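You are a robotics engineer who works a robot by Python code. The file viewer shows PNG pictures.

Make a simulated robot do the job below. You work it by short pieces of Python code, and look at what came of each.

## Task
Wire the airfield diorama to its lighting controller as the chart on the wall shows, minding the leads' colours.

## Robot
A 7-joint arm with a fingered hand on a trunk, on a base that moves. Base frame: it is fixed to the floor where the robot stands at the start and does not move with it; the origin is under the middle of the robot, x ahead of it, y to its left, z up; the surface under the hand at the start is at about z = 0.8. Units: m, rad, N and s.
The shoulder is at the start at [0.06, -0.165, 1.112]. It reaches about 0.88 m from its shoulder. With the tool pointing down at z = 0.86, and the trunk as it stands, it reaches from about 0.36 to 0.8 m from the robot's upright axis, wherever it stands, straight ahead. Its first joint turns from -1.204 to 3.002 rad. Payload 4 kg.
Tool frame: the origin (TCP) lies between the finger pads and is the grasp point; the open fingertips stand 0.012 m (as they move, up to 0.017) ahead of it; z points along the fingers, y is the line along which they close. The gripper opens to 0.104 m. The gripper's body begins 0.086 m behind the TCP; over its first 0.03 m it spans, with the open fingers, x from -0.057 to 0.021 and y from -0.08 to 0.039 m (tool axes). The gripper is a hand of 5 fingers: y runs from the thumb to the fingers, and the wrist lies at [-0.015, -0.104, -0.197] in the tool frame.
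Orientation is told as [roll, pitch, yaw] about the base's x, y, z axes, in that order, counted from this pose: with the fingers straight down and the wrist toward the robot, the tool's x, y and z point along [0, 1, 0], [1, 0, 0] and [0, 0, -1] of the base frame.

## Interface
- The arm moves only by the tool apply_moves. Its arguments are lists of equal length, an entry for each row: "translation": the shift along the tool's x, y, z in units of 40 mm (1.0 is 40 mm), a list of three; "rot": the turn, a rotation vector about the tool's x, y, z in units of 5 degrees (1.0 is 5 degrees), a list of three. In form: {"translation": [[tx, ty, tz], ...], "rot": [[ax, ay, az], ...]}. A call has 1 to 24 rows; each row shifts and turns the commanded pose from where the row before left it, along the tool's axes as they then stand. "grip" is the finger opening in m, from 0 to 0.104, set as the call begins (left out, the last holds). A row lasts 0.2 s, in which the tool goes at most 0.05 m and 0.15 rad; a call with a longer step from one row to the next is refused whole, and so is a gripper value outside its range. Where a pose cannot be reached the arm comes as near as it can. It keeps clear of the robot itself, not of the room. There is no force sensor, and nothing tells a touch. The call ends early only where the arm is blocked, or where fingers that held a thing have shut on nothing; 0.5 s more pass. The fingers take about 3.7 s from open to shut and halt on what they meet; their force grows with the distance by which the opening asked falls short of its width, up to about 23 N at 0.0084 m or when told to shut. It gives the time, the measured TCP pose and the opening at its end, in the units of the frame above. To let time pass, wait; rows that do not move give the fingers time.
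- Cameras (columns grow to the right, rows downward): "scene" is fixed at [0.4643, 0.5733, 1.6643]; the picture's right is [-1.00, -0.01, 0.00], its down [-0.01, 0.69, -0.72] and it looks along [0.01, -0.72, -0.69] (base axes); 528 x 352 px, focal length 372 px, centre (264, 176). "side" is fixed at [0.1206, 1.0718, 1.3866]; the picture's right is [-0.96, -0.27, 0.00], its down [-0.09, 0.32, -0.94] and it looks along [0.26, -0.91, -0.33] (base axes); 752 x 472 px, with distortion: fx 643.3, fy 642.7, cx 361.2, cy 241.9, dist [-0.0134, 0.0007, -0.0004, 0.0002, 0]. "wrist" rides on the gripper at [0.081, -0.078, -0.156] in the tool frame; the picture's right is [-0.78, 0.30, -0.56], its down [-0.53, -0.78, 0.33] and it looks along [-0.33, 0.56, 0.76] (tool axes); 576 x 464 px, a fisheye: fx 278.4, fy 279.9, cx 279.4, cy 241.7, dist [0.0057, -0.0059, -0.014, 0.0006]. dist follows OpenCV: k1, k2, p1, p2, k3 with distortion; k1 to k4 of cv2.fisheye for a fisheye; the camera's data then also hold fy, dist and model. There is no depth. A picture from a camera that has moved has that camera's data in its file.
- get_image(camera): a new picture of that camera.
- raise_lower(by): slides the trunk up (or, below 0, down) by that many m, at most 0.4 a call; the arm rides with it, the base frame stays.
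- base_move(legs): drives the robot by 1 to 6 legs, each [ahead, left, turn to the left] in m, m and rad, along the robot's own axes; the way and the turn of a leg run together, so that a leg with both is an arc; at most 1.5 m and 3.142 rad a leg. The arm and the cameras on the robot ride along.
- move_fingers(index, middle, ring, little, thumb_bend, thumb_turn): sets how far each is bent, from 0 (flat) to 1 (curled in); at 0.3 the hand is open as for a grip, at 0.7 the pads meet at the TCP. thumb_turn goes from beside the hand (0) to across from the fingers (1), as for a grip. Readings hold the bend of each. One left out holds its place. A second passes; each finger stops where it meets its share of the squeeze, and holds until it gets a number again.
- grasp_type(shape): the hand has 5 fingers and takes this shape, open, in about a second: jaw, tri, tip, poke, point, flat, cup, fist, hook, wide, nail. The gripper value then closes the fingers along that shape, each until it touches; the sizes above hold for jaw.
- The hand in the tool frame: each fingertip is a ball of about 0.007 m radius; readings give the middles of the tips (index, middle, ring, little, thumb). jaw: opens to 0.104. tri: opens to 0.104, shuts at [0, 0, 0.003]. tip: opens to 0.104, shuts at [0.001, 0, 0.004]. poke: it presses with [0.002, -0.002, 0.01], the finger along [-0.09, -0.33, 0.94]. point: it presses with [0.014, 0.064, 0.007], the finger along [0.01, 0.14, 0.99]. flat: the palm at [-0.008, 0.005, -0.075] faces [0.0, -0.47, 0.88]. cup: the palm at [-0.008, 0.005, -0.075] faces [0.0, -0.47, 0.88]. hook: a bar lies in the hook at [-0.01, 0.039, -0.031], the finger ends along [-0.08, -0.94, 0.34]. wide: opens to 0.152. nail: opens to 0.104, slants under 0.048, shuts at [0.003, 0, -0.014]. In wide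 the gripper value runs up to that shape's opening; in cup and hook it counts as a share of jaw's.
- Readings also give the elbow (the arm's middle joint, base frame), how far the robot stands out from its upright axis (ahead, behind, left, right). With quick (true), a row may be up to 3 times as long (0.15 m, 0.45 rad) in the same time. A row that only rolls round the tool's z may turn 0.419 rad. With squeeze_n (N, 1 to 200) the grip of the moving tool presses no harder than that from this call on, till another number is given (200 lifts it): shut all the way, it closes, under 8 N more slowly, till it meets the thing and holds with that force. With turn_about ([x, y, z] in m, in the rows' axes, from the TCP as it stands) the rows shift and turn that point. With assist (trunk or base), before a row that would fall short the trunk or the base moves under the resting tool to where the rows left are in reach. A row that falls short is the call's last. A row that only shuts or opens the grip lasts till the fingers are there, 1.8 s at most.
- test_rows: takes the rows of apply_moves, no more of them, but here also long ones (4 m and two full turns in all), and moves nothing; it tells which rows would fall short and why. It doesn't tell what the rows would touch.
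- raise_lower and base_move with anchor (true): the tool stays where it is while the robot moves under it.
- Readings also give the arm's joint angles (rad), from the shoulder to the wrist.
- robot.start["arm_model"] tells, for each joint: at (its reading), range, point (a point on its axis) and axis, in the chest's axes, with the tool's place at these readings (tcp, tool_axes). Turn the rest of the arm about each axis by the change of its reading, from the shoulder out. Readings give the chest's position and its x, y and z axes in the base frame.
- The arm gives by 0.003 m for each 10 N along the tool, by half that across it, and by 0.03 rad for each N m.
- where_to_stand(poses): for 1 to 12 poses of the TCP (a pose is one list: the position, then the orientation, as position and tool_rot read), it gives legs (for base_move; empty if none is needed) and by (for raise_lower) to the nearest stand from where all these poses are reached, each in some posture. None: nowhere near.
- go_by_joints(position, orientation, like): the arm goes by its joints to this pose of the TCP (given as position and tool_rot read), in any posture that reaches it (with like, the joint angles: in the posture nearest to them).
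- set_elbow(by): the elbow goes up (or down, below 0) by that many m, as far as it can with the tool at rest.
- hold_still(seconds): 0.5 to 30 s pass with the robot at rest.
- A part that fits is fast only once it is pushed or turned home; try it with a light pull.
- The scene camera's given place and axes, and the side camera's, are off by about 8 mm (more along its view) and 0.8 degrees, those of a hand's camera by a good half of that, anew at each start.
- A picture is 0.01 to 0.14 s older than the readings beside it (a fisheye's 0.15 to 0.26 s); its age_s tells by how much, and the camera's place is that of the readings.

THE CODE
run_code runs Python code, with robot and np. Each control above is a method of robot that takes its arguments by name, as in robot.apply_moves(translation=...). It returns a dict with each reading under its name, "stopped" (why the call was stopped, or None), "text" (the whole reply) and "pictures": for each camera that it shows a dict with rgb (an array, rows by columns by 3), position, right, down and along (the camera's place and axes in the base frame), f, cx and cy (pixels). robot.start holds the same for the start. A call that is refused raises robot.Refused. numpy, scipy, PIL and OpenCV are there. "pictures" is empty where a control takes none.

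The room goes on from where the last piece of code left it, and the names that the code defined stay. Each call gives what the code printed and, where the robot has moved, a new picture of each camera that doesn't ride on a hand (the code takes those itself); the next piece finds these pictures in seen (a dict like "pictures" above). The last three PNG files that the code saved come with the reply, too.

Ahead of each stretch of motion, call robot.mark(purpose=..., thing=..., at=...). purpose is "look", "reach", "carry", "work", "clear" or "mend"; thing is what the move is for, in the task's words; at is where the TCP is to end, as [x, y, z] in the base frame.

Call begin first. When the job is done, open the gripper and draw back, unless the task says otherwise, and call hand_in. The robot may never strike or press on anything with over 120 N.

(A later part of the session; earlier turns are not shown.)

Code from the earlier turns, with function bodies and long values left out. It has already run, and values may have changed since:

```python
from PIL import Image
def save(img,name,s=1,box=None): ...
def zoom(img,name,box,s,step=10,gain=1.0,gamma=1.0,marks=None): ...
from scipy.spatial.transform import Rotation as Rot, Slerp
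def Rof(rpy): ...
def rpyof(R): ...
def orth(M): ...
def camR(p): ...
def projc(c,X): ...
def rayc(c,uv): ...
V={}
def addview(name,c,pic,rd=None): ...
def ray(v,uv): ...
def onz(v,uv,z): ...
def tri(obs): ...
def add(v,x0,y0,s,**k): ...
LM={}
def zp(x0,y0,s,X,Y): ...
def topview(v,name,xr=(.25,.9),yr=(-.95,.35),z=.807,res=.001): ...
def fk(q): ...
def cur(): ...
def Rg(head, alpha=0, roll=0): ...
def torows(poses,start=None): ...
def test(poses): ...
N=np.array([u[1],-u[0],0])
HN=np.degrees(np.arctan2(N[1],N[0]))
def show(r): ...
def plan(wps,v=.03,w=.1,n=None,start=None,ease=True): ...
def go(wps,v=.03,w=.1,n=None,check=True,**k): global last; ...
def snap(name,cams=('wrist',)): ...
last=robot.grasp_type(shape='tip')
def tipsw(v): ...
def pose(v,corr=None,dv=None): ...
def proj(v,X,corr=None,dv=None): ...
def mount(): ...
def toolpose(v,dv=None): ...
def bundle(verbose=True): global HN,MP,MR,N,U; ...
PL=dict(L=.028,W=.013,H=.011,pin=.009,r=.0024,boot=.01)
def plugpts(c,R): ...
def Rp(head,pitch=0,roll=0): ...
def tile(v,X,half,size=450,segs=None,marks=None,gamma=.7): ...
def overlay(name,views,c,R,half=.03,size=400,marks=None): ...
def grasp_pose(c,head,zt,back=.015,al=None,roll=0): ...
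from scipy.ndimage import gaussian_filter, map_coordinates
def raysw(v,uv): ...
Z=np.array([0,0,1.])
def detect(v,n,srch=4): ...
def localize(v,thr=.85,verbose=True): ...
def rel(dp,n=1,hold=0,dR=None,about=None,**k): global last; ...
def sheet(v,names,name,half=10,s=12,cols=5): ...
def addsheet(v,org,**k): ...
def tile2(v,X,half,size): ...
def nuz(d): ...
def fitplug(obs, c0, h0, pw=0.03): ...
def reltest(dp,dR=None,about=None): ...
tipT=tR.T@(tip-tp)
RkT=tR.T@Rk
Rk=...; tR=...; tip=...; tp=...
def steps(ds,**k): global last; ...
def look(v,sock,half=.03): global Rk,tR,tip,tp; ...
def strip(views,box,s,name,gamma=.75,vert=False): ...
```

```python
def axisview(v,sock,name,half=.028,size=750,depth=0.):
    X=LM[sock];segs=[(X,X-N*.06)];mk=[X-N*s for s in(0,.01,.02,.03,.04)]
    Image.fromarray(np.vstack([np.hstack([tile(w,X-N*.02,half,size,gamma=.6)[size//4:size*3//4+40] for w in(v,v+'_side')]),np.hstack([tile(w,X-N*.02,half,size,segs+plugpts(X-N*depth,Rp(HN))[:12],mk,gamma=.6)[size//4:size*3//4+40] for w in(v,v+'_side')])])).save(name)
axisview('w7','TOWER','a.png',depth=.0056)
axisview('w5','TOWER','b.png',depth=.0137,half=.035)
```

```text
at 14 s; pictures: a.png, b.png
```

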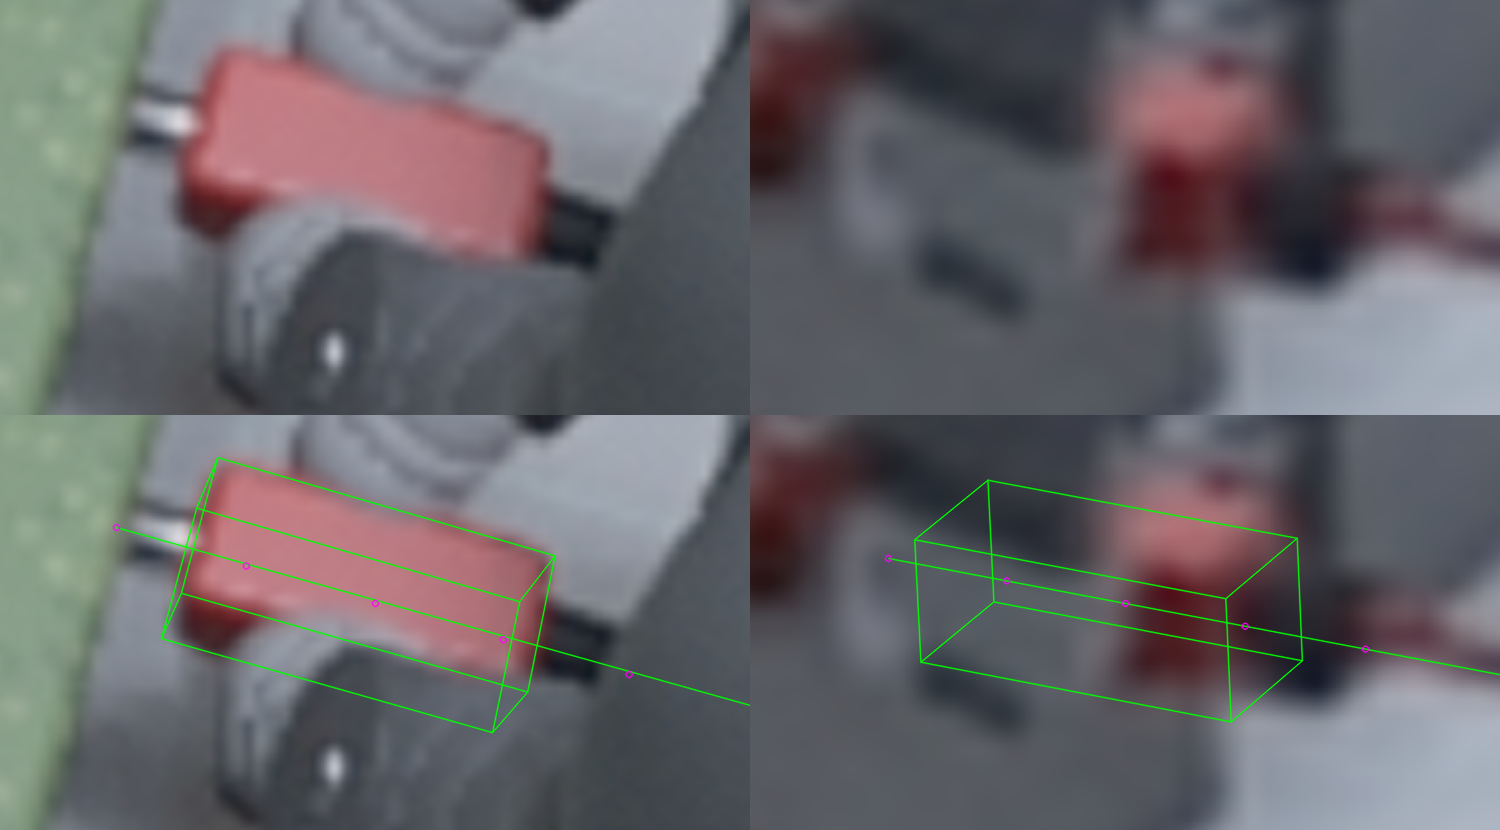

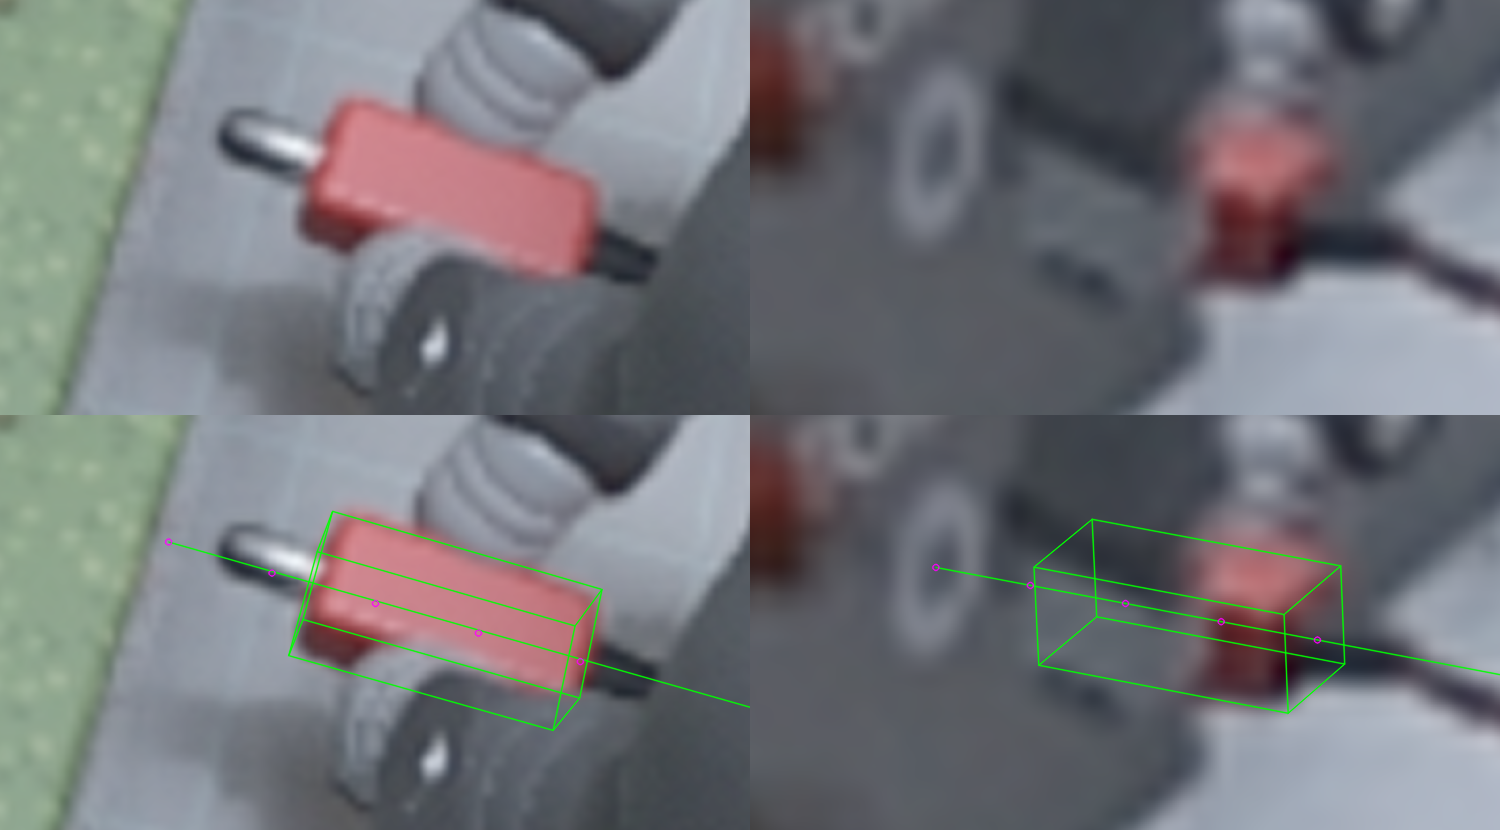

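```python
steps([U*.0003-Z*.0014,N*.001,N*.001])
look('w8','TOWER')
strip(['w7','w8'],(230,270,310,310),16,'b.png',vert=True)
axisview('w8','TOWER','a.png',depth=.004)
```

```text
t 14.9 pos [0.5562, 0.0245, 0.8509] rot [0.377, 0.004, -1.797] grip 0.0087 stopped None
 q [1.674, -0.019, -1.97, 1.349, -1.705, 1.859, 0.108] elbow [0.3989, -0.1403, 1.1387] chest [0.0015, -0.0012, 1.1123]
 bend [0.69, 1.0, 1.0, 1.0, 0.65, 1.0] tips [[0.001, 0.0092, 0.0037], [-0.0095, -0.0017, -0.0589], [-0.0251, -0.0052, -0.0653], [-0.0376, -0.006, -0.0693], [-0.0013, -0.0117, 0.0021]]
 moved NUZ [ 0.81  0.71 -0.3 ] deg [0.0129 0.0558 0.0002]
w8 [('d4', np.float64(0.99)), ('d5', np.float64(1.0)), ('d6', np.float64(0.99)), ('d7', np.float64(0.99)), ('d8', np.float64(1.0))] 
 dv [ 0.6002 -0.0272  0.1082 -0.4193  0.3555  0.9011] res px [ 0.  -0.2  0.1  0.  -0.1  0.  -0.1  0.  -0.1  0. ] 
 tool [0.5567 0.0241 0.8501] read [0.5562 0.0245 0.8509]
tip if rigid [ 6.22  0.05 -0.52] axis [999.84   1.29  17.89]
at 15 s; pictures: scene, side, b.png, a.png
```

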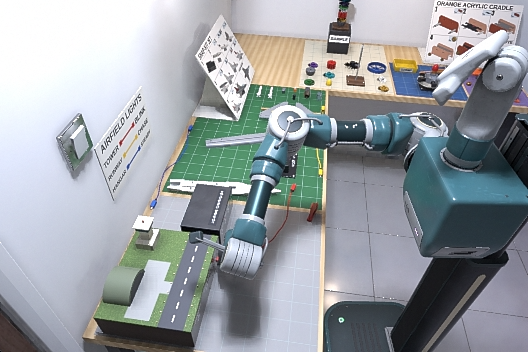

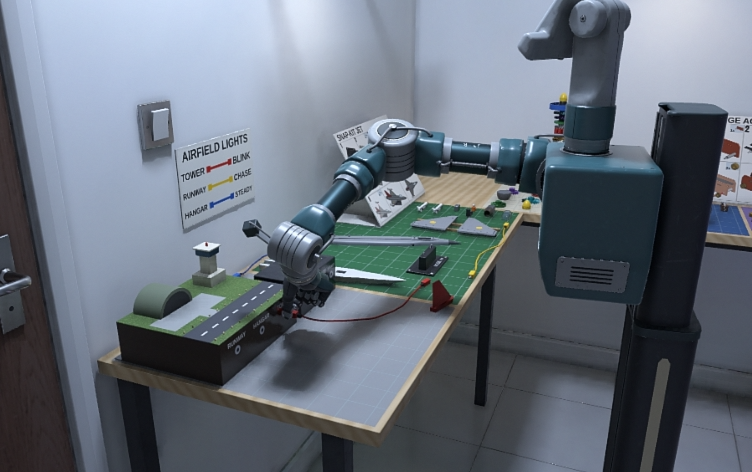

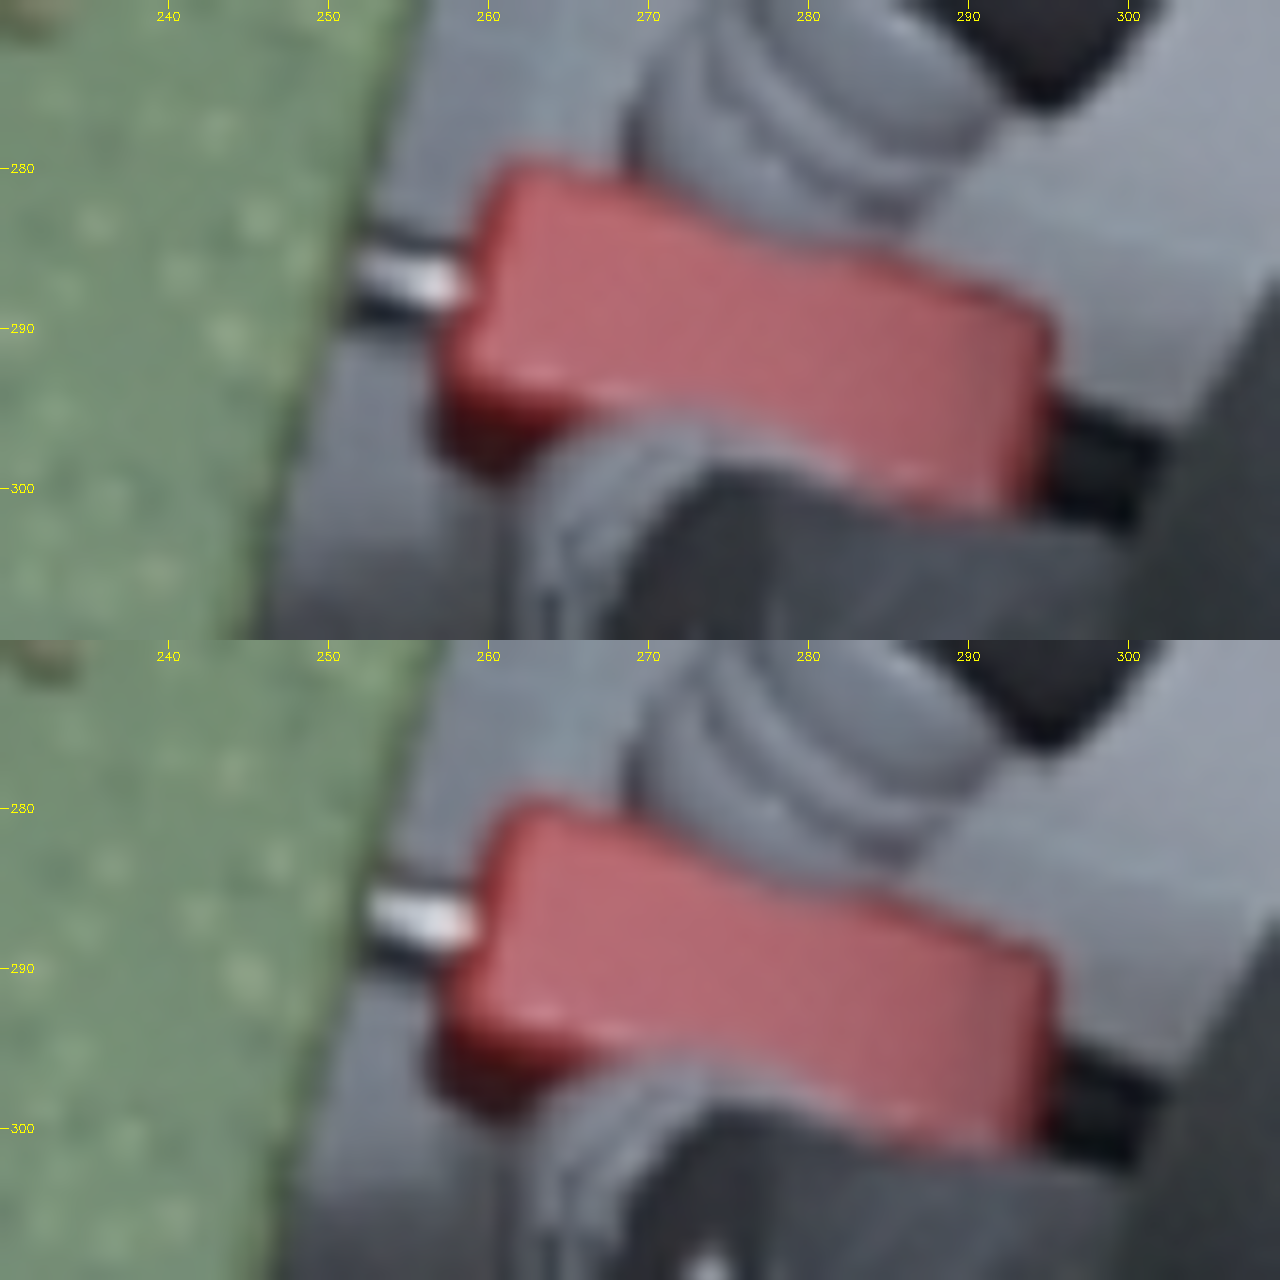

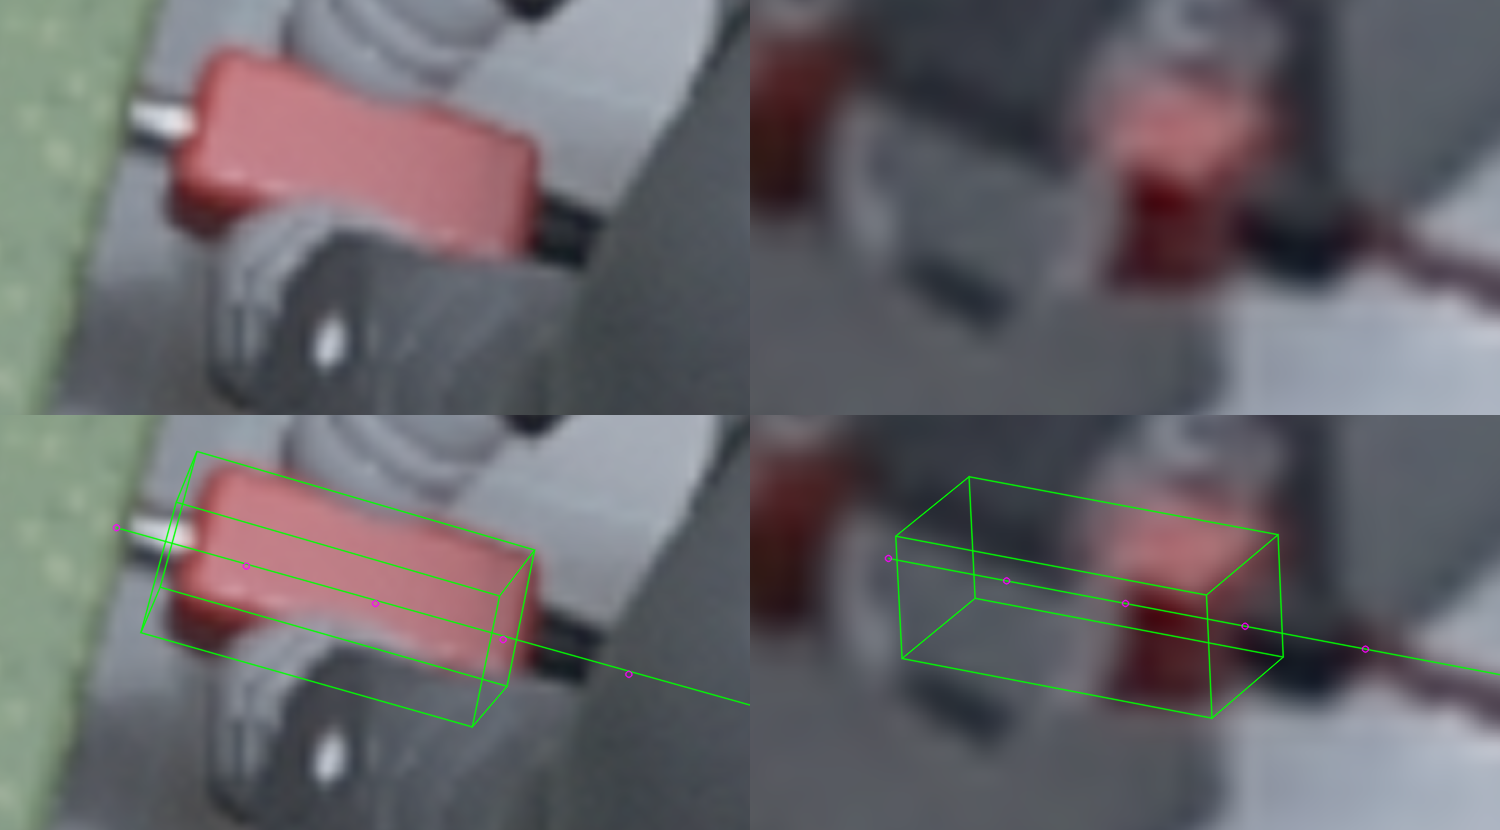

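```python
steps([N*0,N*.001,N*.001,N*.0005],grip=0.0,squeeze_n=200)
look('w9','TOWER')
strip(['w8','w9'],(230,270,310,310),16,'b.png',vert=True)
axisview('w9','TOWER','a.png',depth=.004)
```

```text
t 16.0 pos [0.5604, 0.0246, 0.8508] rot [0.378, 0.004, -1.797] grip 0.0074 stopped None
 q [1.674, -0.021, -1.972, 1.337, -1.709, 1.857, 0.099] elbow [0.4, -0.1404, 1.142] chest [0.0018, -0.0013, 1.1123]
 bend [0.68, 1.0, 1.0, 1.0, 0.65, 1.0] tips [[0.001, 0.0092, 0.0037], [-0.0095, -0.0017, -0.0589], [-0.0251, -0.0052, -0.0653], [-0.0376, -0.006, -0.0693], [0.0, -0.0111, 0.002]]
 moved NUZ [ 4.15  0.64 -0.1 ] deg [-0.0129 -0.0558 -0.0002]
w9 [('d4', np.float64(0.99)), ('d5', np.float64(1.0)), ('d6', np.float64(0.99)), ('d7', np.float64(0.99)), ('d8', np.float64(0.99))] 
 dv [ 1.1129  1.0715 -0.3967  0.4555  0.1688 -0.7213] res px [-0.1 -0.2  0.   0.  -0.   0.   0.   0.1 -0.   0.1] 
 tool [0.5606 0.024  0.8498] read [0.5604 0.0246 0.8508]
tip if rigid [10.11  0.53 -0.81] axis [999.83   1.79  18.44]
at 16 s; pictures: scene, side, b.png, a.png
```

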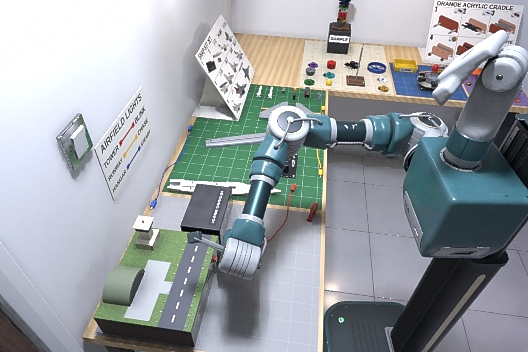

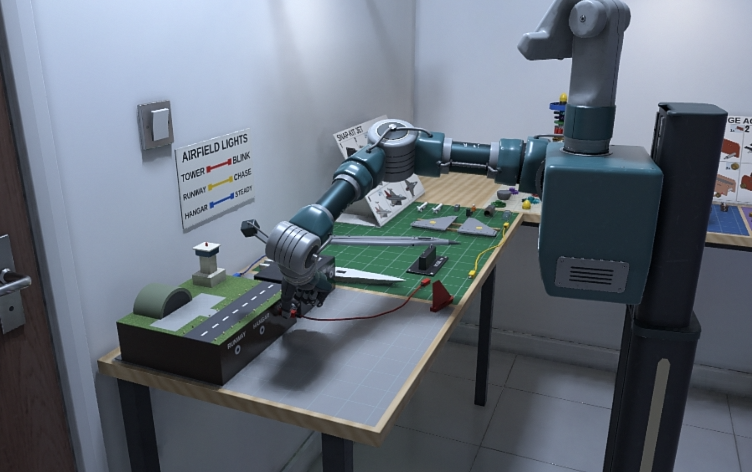

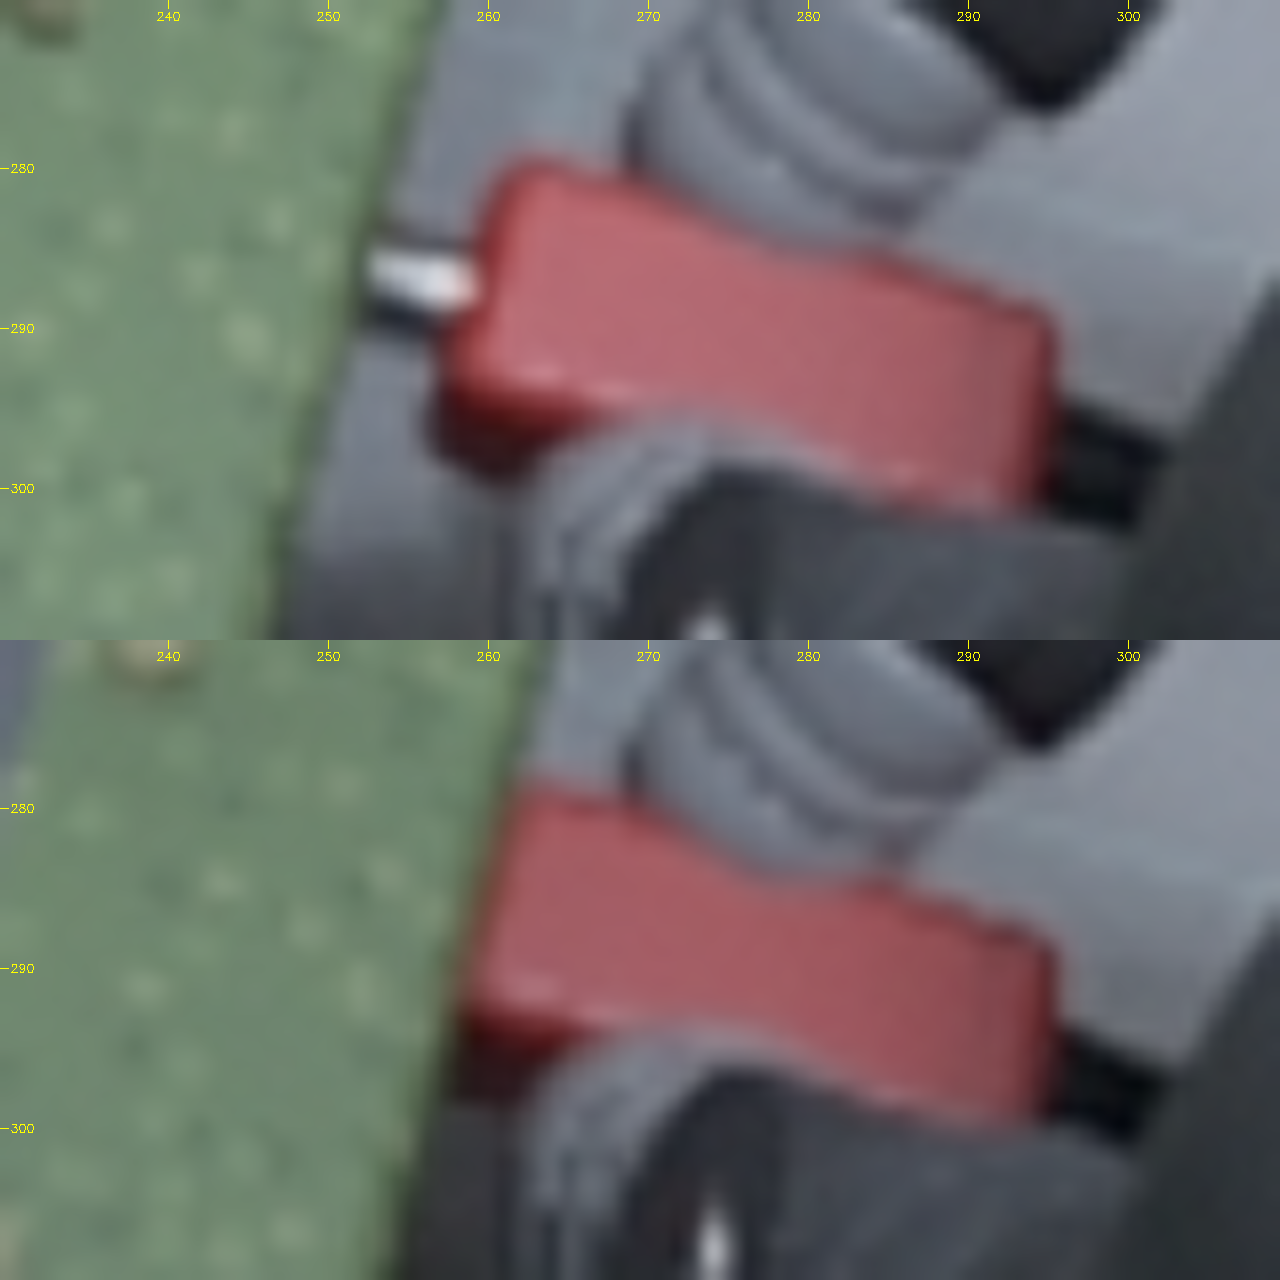

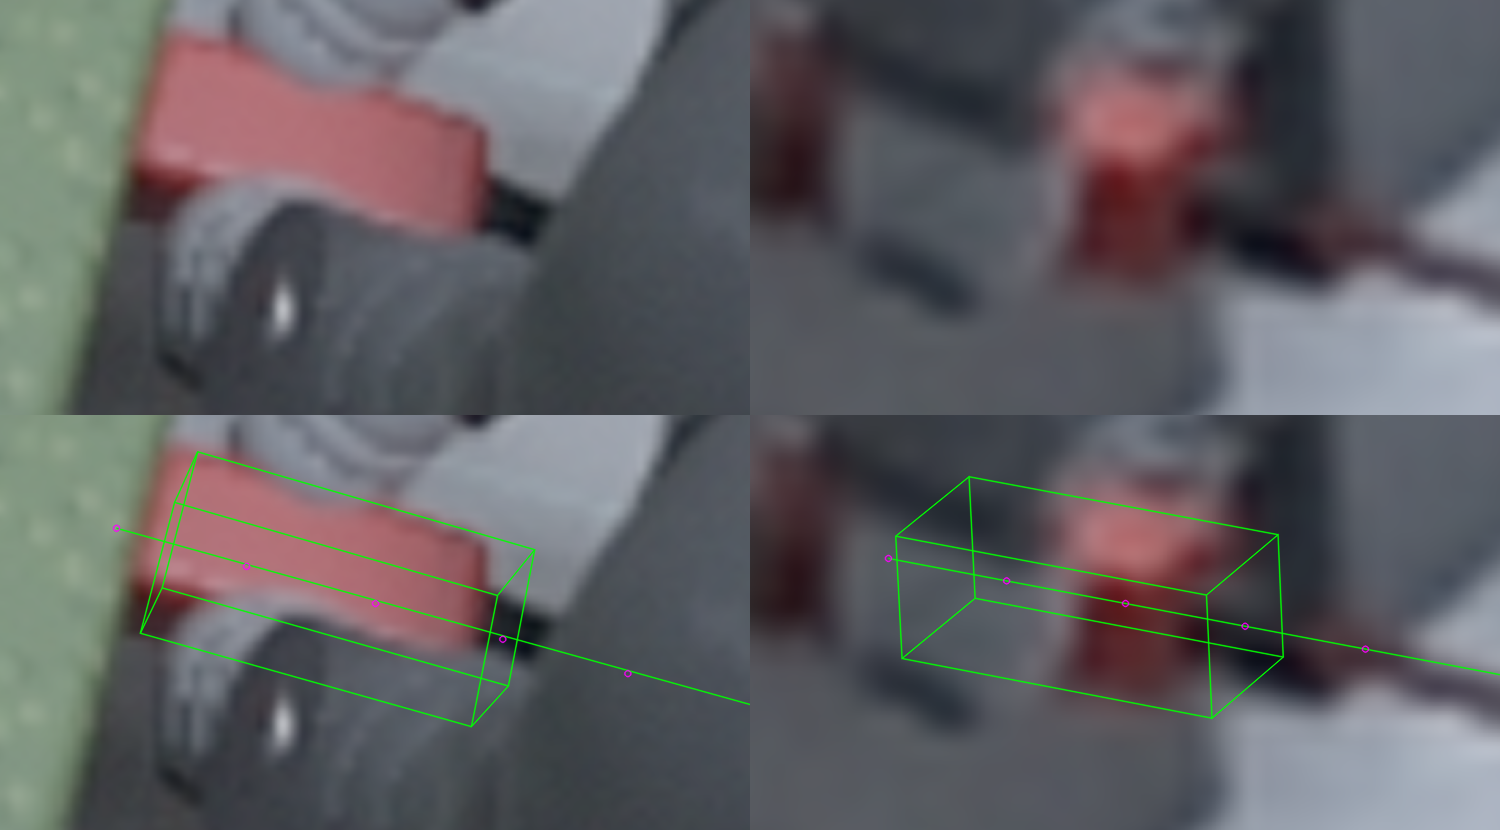

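```python
steps([N*.0015,N*.001,N*.001])
look('w10','TOWER')
strip(['w9','w10'],(230,270,310,310),16,'b.png',vert=True)
axisview('w10','TOWER','a.png',depth=.0)
```

```text
t 16.9 pos [0.5617, 0.0236, 0.8507] rot [0.375, 0.005, -1.799] grip 0.0071 stopped None
 q [1.674, -0.024, -1.972, 1.325, -1.707, 1.855, 0.087] elbow [0.3966, -0.1349, 1.1365] chest [0.001, -0.0002, 1.1125]
 bend [0.68, 1.0, 1.0, 1.0, 0.65, 1.0] tips [[0.001, 0.0092, 0.0037], [-0.0095, -0.0017, -0.0589], [-0.0251, -0.0052, -0.0653], [-0.0376, -0.006, -0.0693], [-0.0008, -0.0113, 0.0013]]
 moved NUZ [ 1.42 -0.82 -0.1 ] deg [ 0.0945  0.1546 -0.1138]
w10 [('d4', np.float64(0.99)), ('d5', np.float64(1.0)), ('d6', np.float64(0.99)), ('d7', np.float64(0.99)), ('d8', np.float64(0.99))] 
 dv [ 1.6583  0.3153  0.4075  0.6302 -0.0331 -0.5248] res px [-0.  -0.1  0.1  0.1 -0.1  0.  -0.  -0.  -0.1  0. ] 
 tool [0.5623 0.0239 0.8501] read [0.5617 0.0236 0.8507]
tip if rigid [11.75  0.62 -0.62] axis [999.87   1.55  15.91]
at 17 s; pictures: scene, side, b.png, a.png
```

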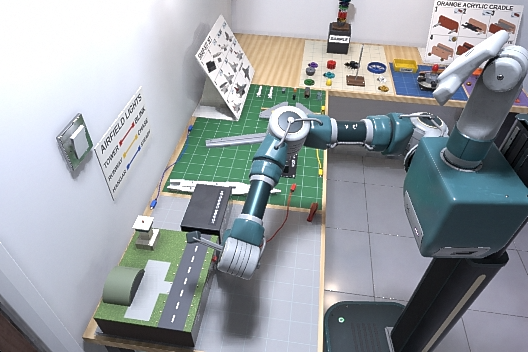

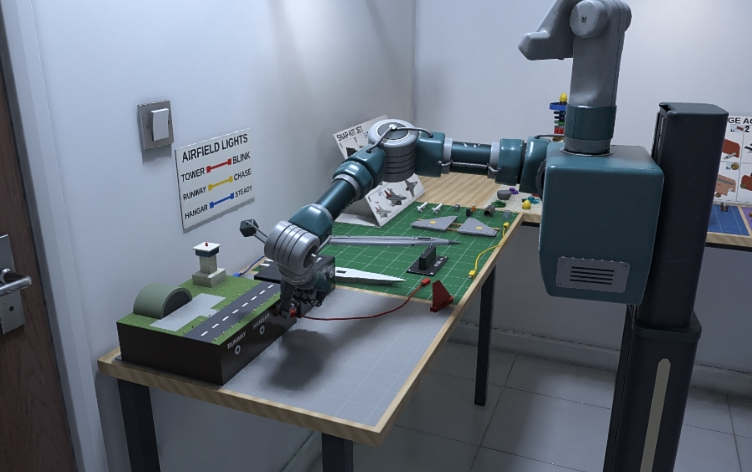

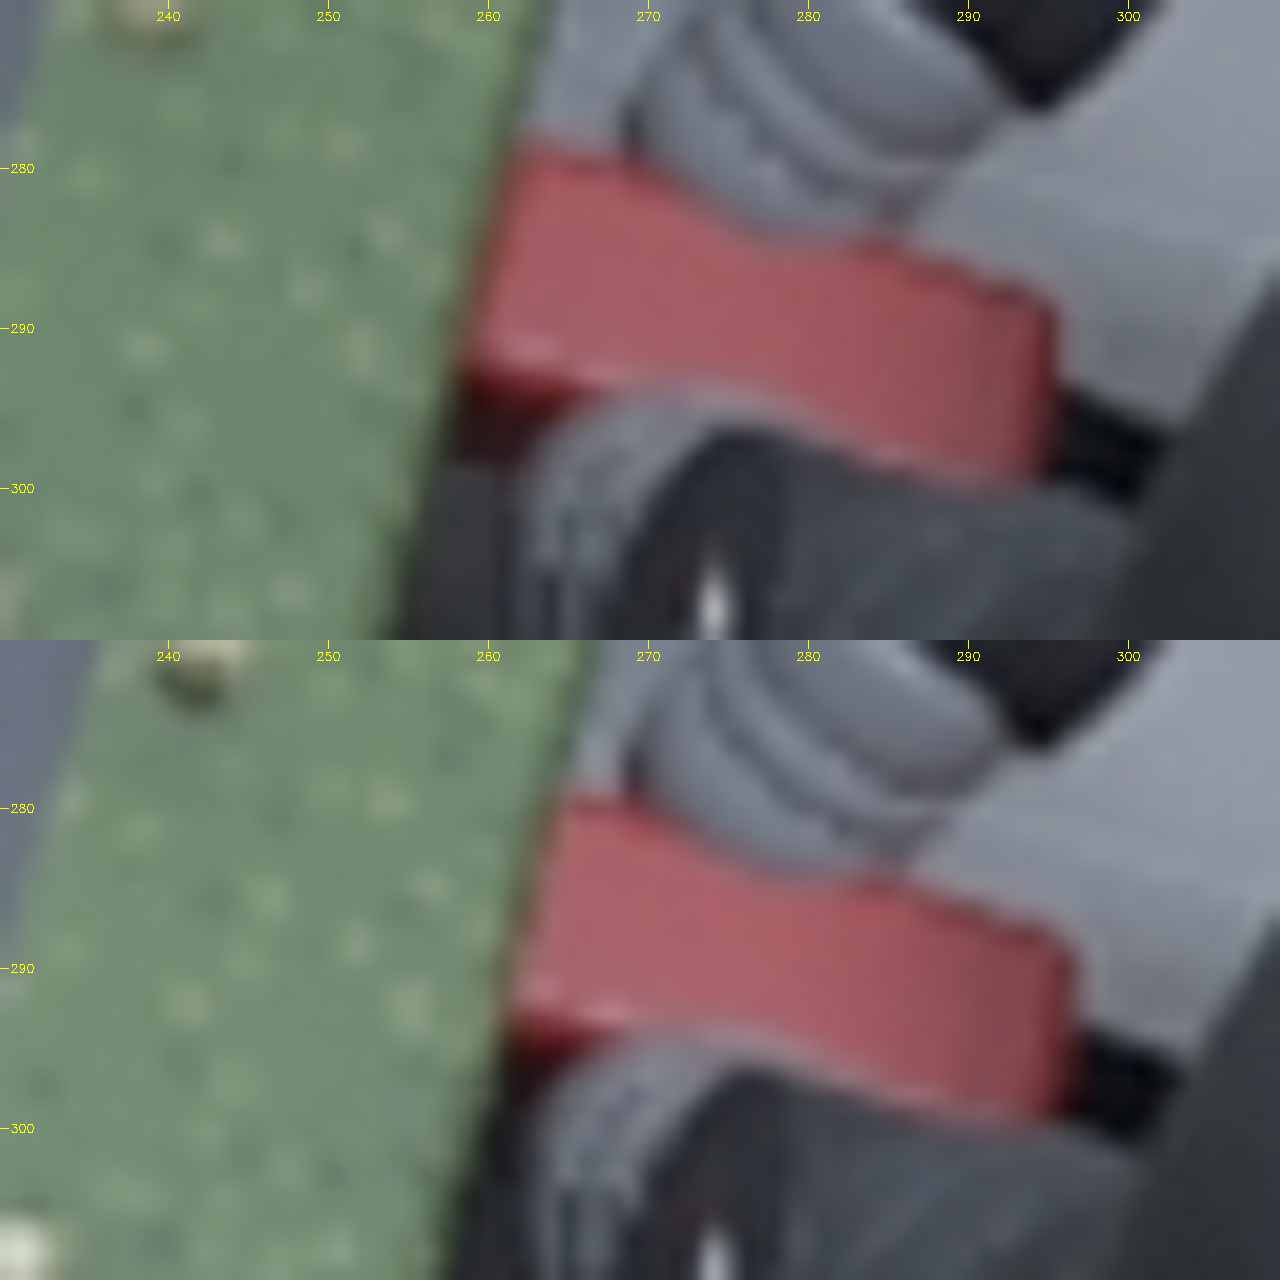

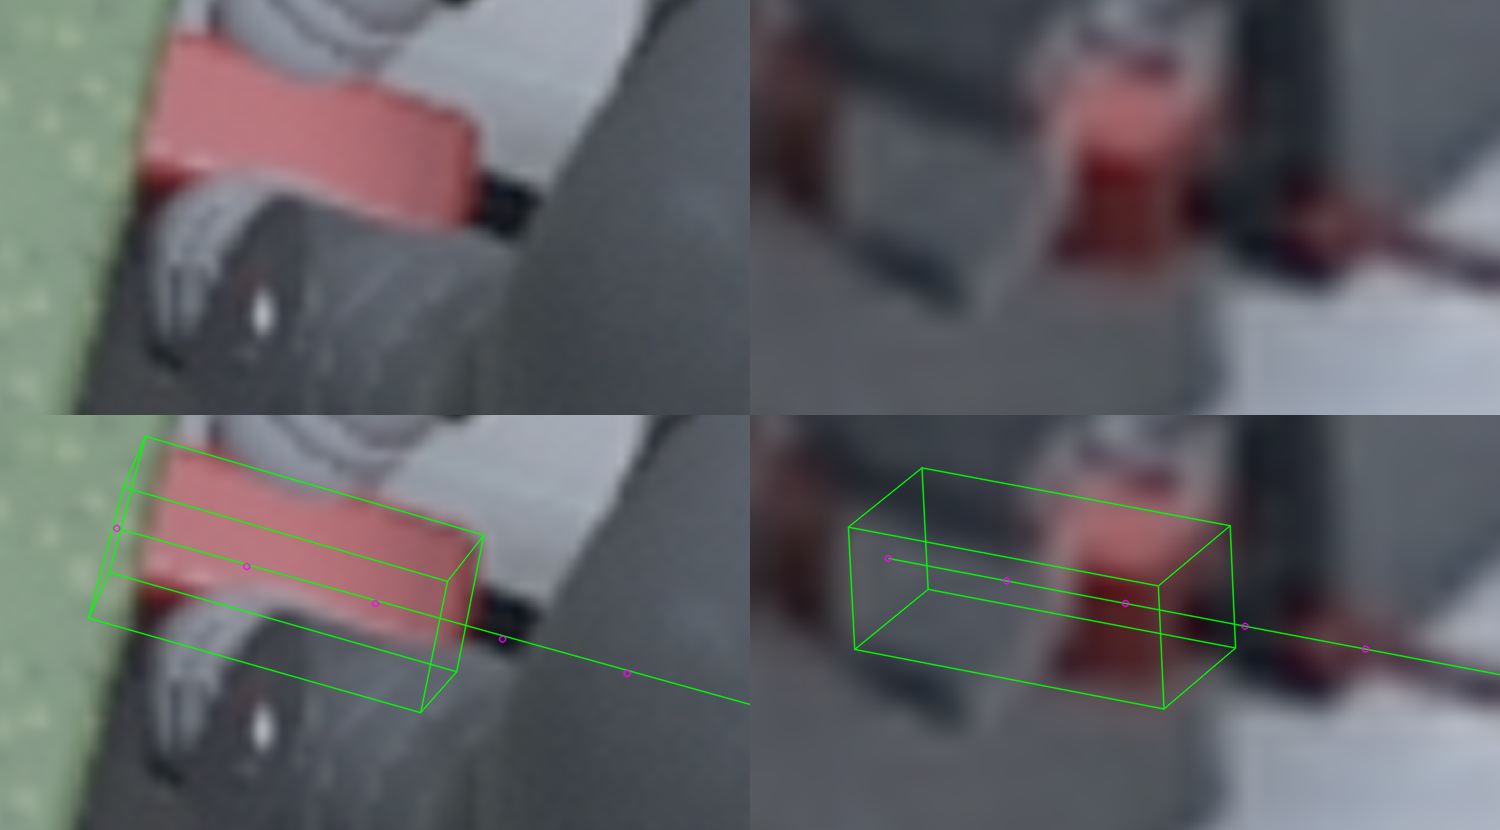

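```python
def rear(v,sock,col='r',verbose=True):
    # distance of the body's rear top edge from the panel, from the wrist picture
    X=LM[sock];s=np.arange(.016,.05,.0001);out=[]
    im=V[v]['rgb'].astype(float)
    G={'r':im[...,0]-(im[...,1]+im[...,2])/2,'y':(im[...,0]+im[...,1])/2-im[...,2],'b':im[...,2]-im[...,0]}[col]
    for u_ in(-.002,-.001,0,.001,.002):
        uv=proj(v,X-N*s[:,None]+Z*.004+U*u_);g=map_coordinates(G,[uv[:,1],uv[:,0]],order=1)
        top=np.percentile(g,85);i=np.where(g>top/2)[0];out.append(s[i[-1]]*1e3 if len(i) else np.nan)
    if verbose: print(v,'rear edge mm',np.round(out,1))
    return np.nanmedian(out)
steps([N*.001-Z*.0005,N*.0007])
look('w11','TOWER')
for v in['w5','w6','w7','w8','w9','w10','w11']: rear(v,'TOWER')
axisview('w11','TOWER','a.png',depth=.0)
```

```text
t 17.4 pos [0.5624, 0.0237, 0.8508] rot [0.373, 0.008, -1.797] grip 0.0076 stopped None
 q [1.672, -0.024, -1.974, 1.321, -1.709, 1.854, 0.084] elbow [0.3966, -0.1349, 1.1365] chest [0.0005, -0.0002, 1.1111]
 bend [0.68, 1.0, 1.0, 1.0, 0.65, 1.0] tips [[0.001, 0.0092, 0.0037], [-0.0095, -0.0017, -0.0589], [-0.0251, -0.0052, -0.0653], [-0.0376, -0.006, -0.0693], [-0.0008, -0.0113, 0.0013]]
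 moved NUZ [0.68 0.19 0.1 ] deg [0.1933 0.0729 0.1153]
w11 [('d4', np.float64(0.98)), ('d5', np.float64(0.99)), ('d6', np.float64(0.99)), ('d7', np.float64(0.99)), ('d8', np.float64(1.0))] 
 dv [-0.1077 -0.2673  0.5442  0.9305  0.0297 -0.6047] res px [ 0.1 -0.2  0.1  0.1 -0.1  0.1 -0.   0.   0.  -0.1] 
 tool [0.5624 0.0238 0.8495] read [0.5624 0.0237 0.8508]
tip if rigid [11.85  0.55 -1.24] axis [999.89   3.13  14.65]
w5 rear edge mm [40.  40.  40.1 40.1 40. ]
w6 rear edge mm [32.9 33.  33.1 33.2 33.1]
w7 rear edge mm [31.5 31.6 31.6 31.6 31.6]
w8 rear edge mm [30.8 30.9 30.9 30.9 31. ]
w9 rear edge mm [26.9 26.9 26.8 26.8 26.7]
w10 rear edge mm [26.2 26.3 26.3 26.3 26.1]
w11 rear edge mm [26.  26.1 26.2 26.1 25.9]
at 17 s; pictures: scene, side, a.png
```

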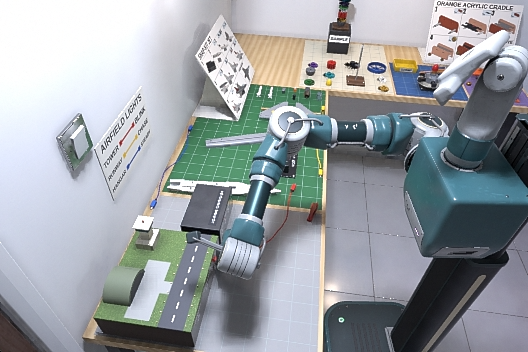

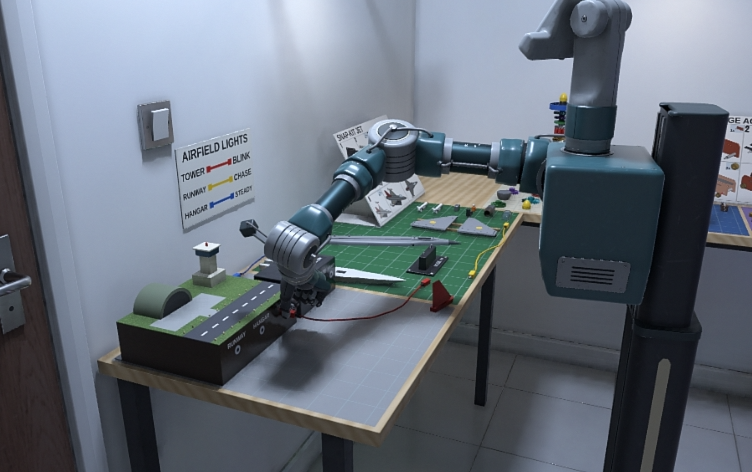

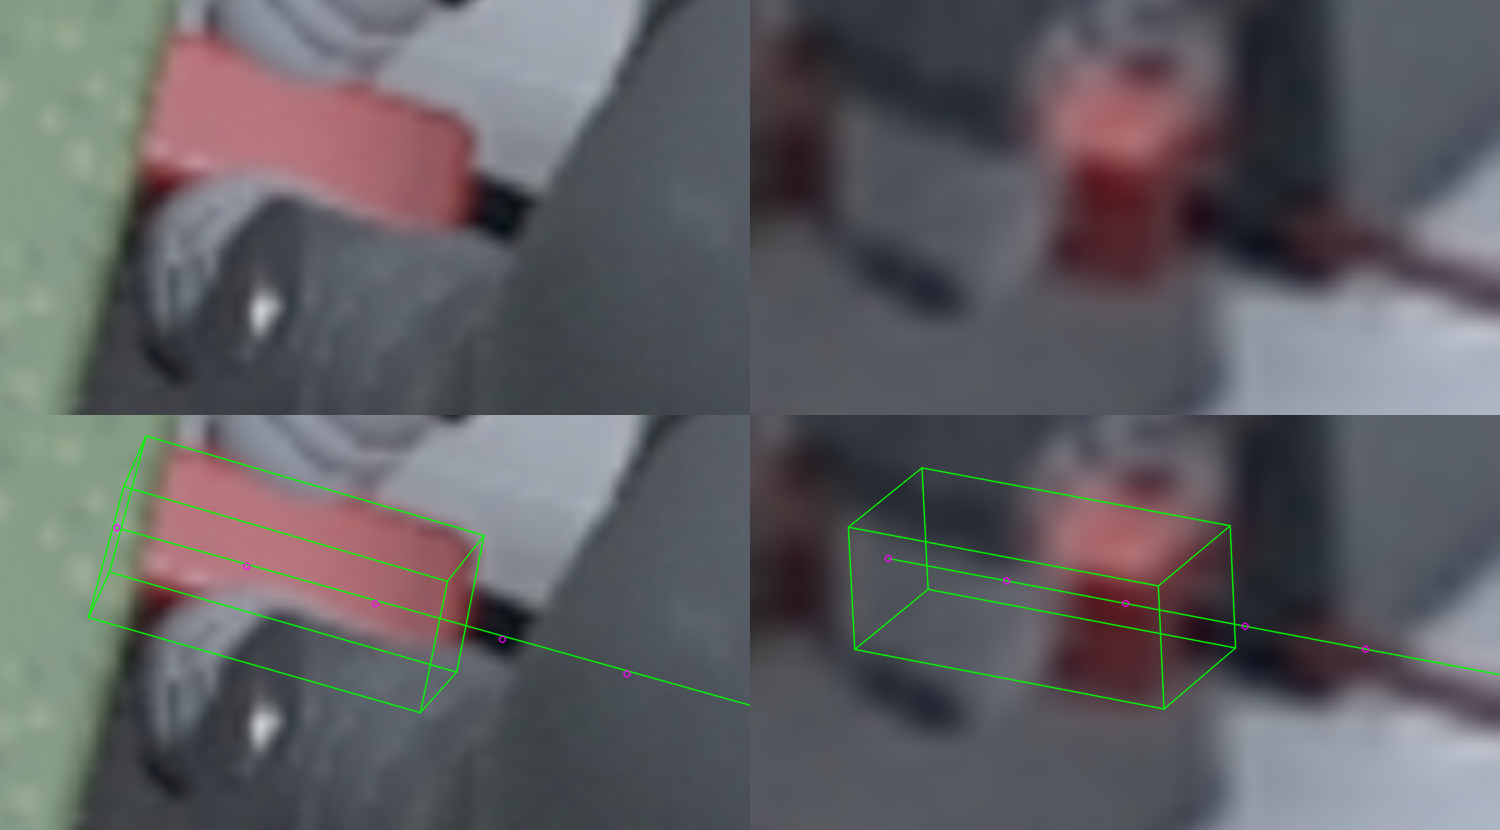

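```python
steps([-N*.004+Z*.001,-N*.003+Z*.0008,-N*.0013])
look('w12','TOWER');rear('w12','TOWER')
axisview('w12','TOWER','a.png',depth=.0)
```

```text
t 18.2 pos [0.5594, 0.0234, 0.8493] rot [0.38, 0.003, -1.794] grip 0.0076 stopped None
 q [1.676, -0.019, -1.972, 1.347, -1.709, 1.857, 0.106] elbow [0.3998, -0.1392, 1.1404] chest [0.0029, 0.0002, 1.1121]
 bend [0.68, 1.0, 1.0, 1.0, 0.65, 1.0] tips [[0.001, 0.0092, 0.0037], [-0.0095, -0.0017, -0.0589], [-0.0251, -0.0052, -0.0653], [-0.0376, -0.006, -0.0693], [-0.0002, -0.0124, 0.0027]]
 moved NUZ [-2.94 -0.69 -1.5 ] deg [-0.3686 -0.3271  0.1697]
w12 [('d4', np.float64(0.99)), ('d5', np.float64(0.99)), ('d6', np.float64(0.99)), ('d7', np.float64(0.99)), ('d8', np.float64(0.99))] 
 dv [ 1.5196  0.5535  0.3323  0.3782  0.3457 -0.7708] res px [-0.2 -0.1 -0.1  0.  -0.1  0.   0.1  0.1  0.1  0. ] 
 tool [0.5609 0.0235 0.8491] read [0.5594 0.0234 0.8493]
tip if rigid [10.47  0.12 -1.43] axis [999.77   3.13  21.12]
w12 rear edge mm [25.6 25.8 26.  26.  25.9]
at 18 s; pictures: scene, side, a.png
```

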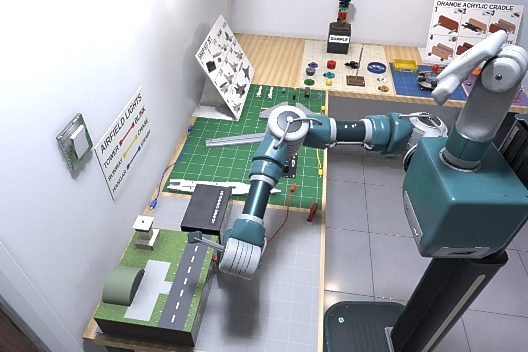

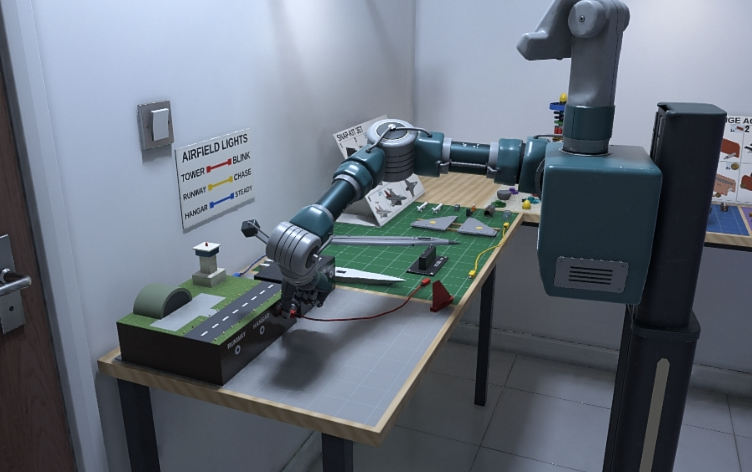

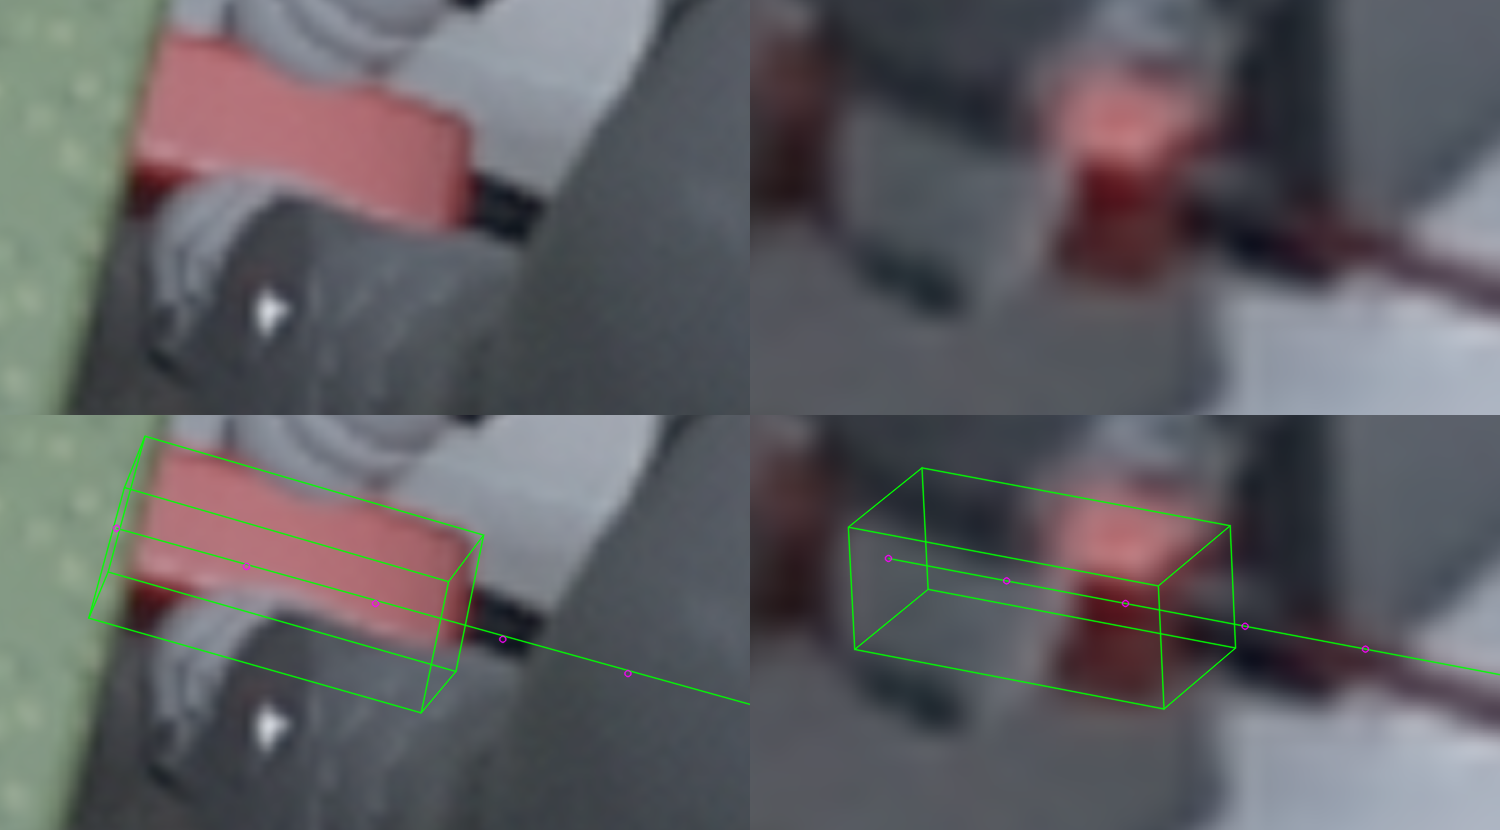

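```python
PL.update(L=.0255,W=.0105,H=.010,pin=.0095)
def colmap(v,col):
    im=V[v]['rgb'].astype(float)
    return {'r':im[...,0]-np.maximum(im[...,1],im[...,2]),'y':np.minimum(im[...,0],im[...,1])-im[...,2],'b':im[...,2]-np.maximum(im[...,0],im[...,1])}[col]
def tops(views,c,name,half=.06,z=.808,res=.00025):
    Image.fromarray(np.hstack([topview(v,None,(c[0]-half,c[0]+half),(c[1]-half,c[1]+half),z,res) for v in views])).save(name)
tops(['w12','w12_side','w12_scene'],(.35,-.28),'a.png',z=.806)
zoom(V['w12']['rgb'],'b.png',(0,0,576,464),2,step=50,gamma=.7)
for n,a,b in[('fin top1',('w4',(0,0,2,952,372)),('side',(290,190,5,742,452))),('fin top0',('w4',(0,0,2,957,393)),('side',(290,190,5,718,461)))]:
    print(n,tri({a[0]:zp(*a[1]),b[0]:zp(*b[1])}))
print(onz('w0',zp(200,330,6,165,606),.805),onz('w0',zp(200,330,6,338,748),.805))
print('stand top',tri({'side':zp(290,190,5,708,272),'w0':zp(200,330,6,918,636)}),tri({'side':zp(290,190,5,662,340),'w0':zp(200,330,6,778,586)}))
```

```text
fin top1 [ 0.304  -0.1656  0.8632]
fin top0 [ 0.3106 -0.1421  0.8666]
[ 0.3104 -0.1458  0.805 ] [ 0.2774 -0.2222  0.805 ]
stand top [ 0.3634 -0.4317  0.8457] [ 0.3727 -0.3599  0.8351]
at 18 s; pictures: a.png, b.png
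```

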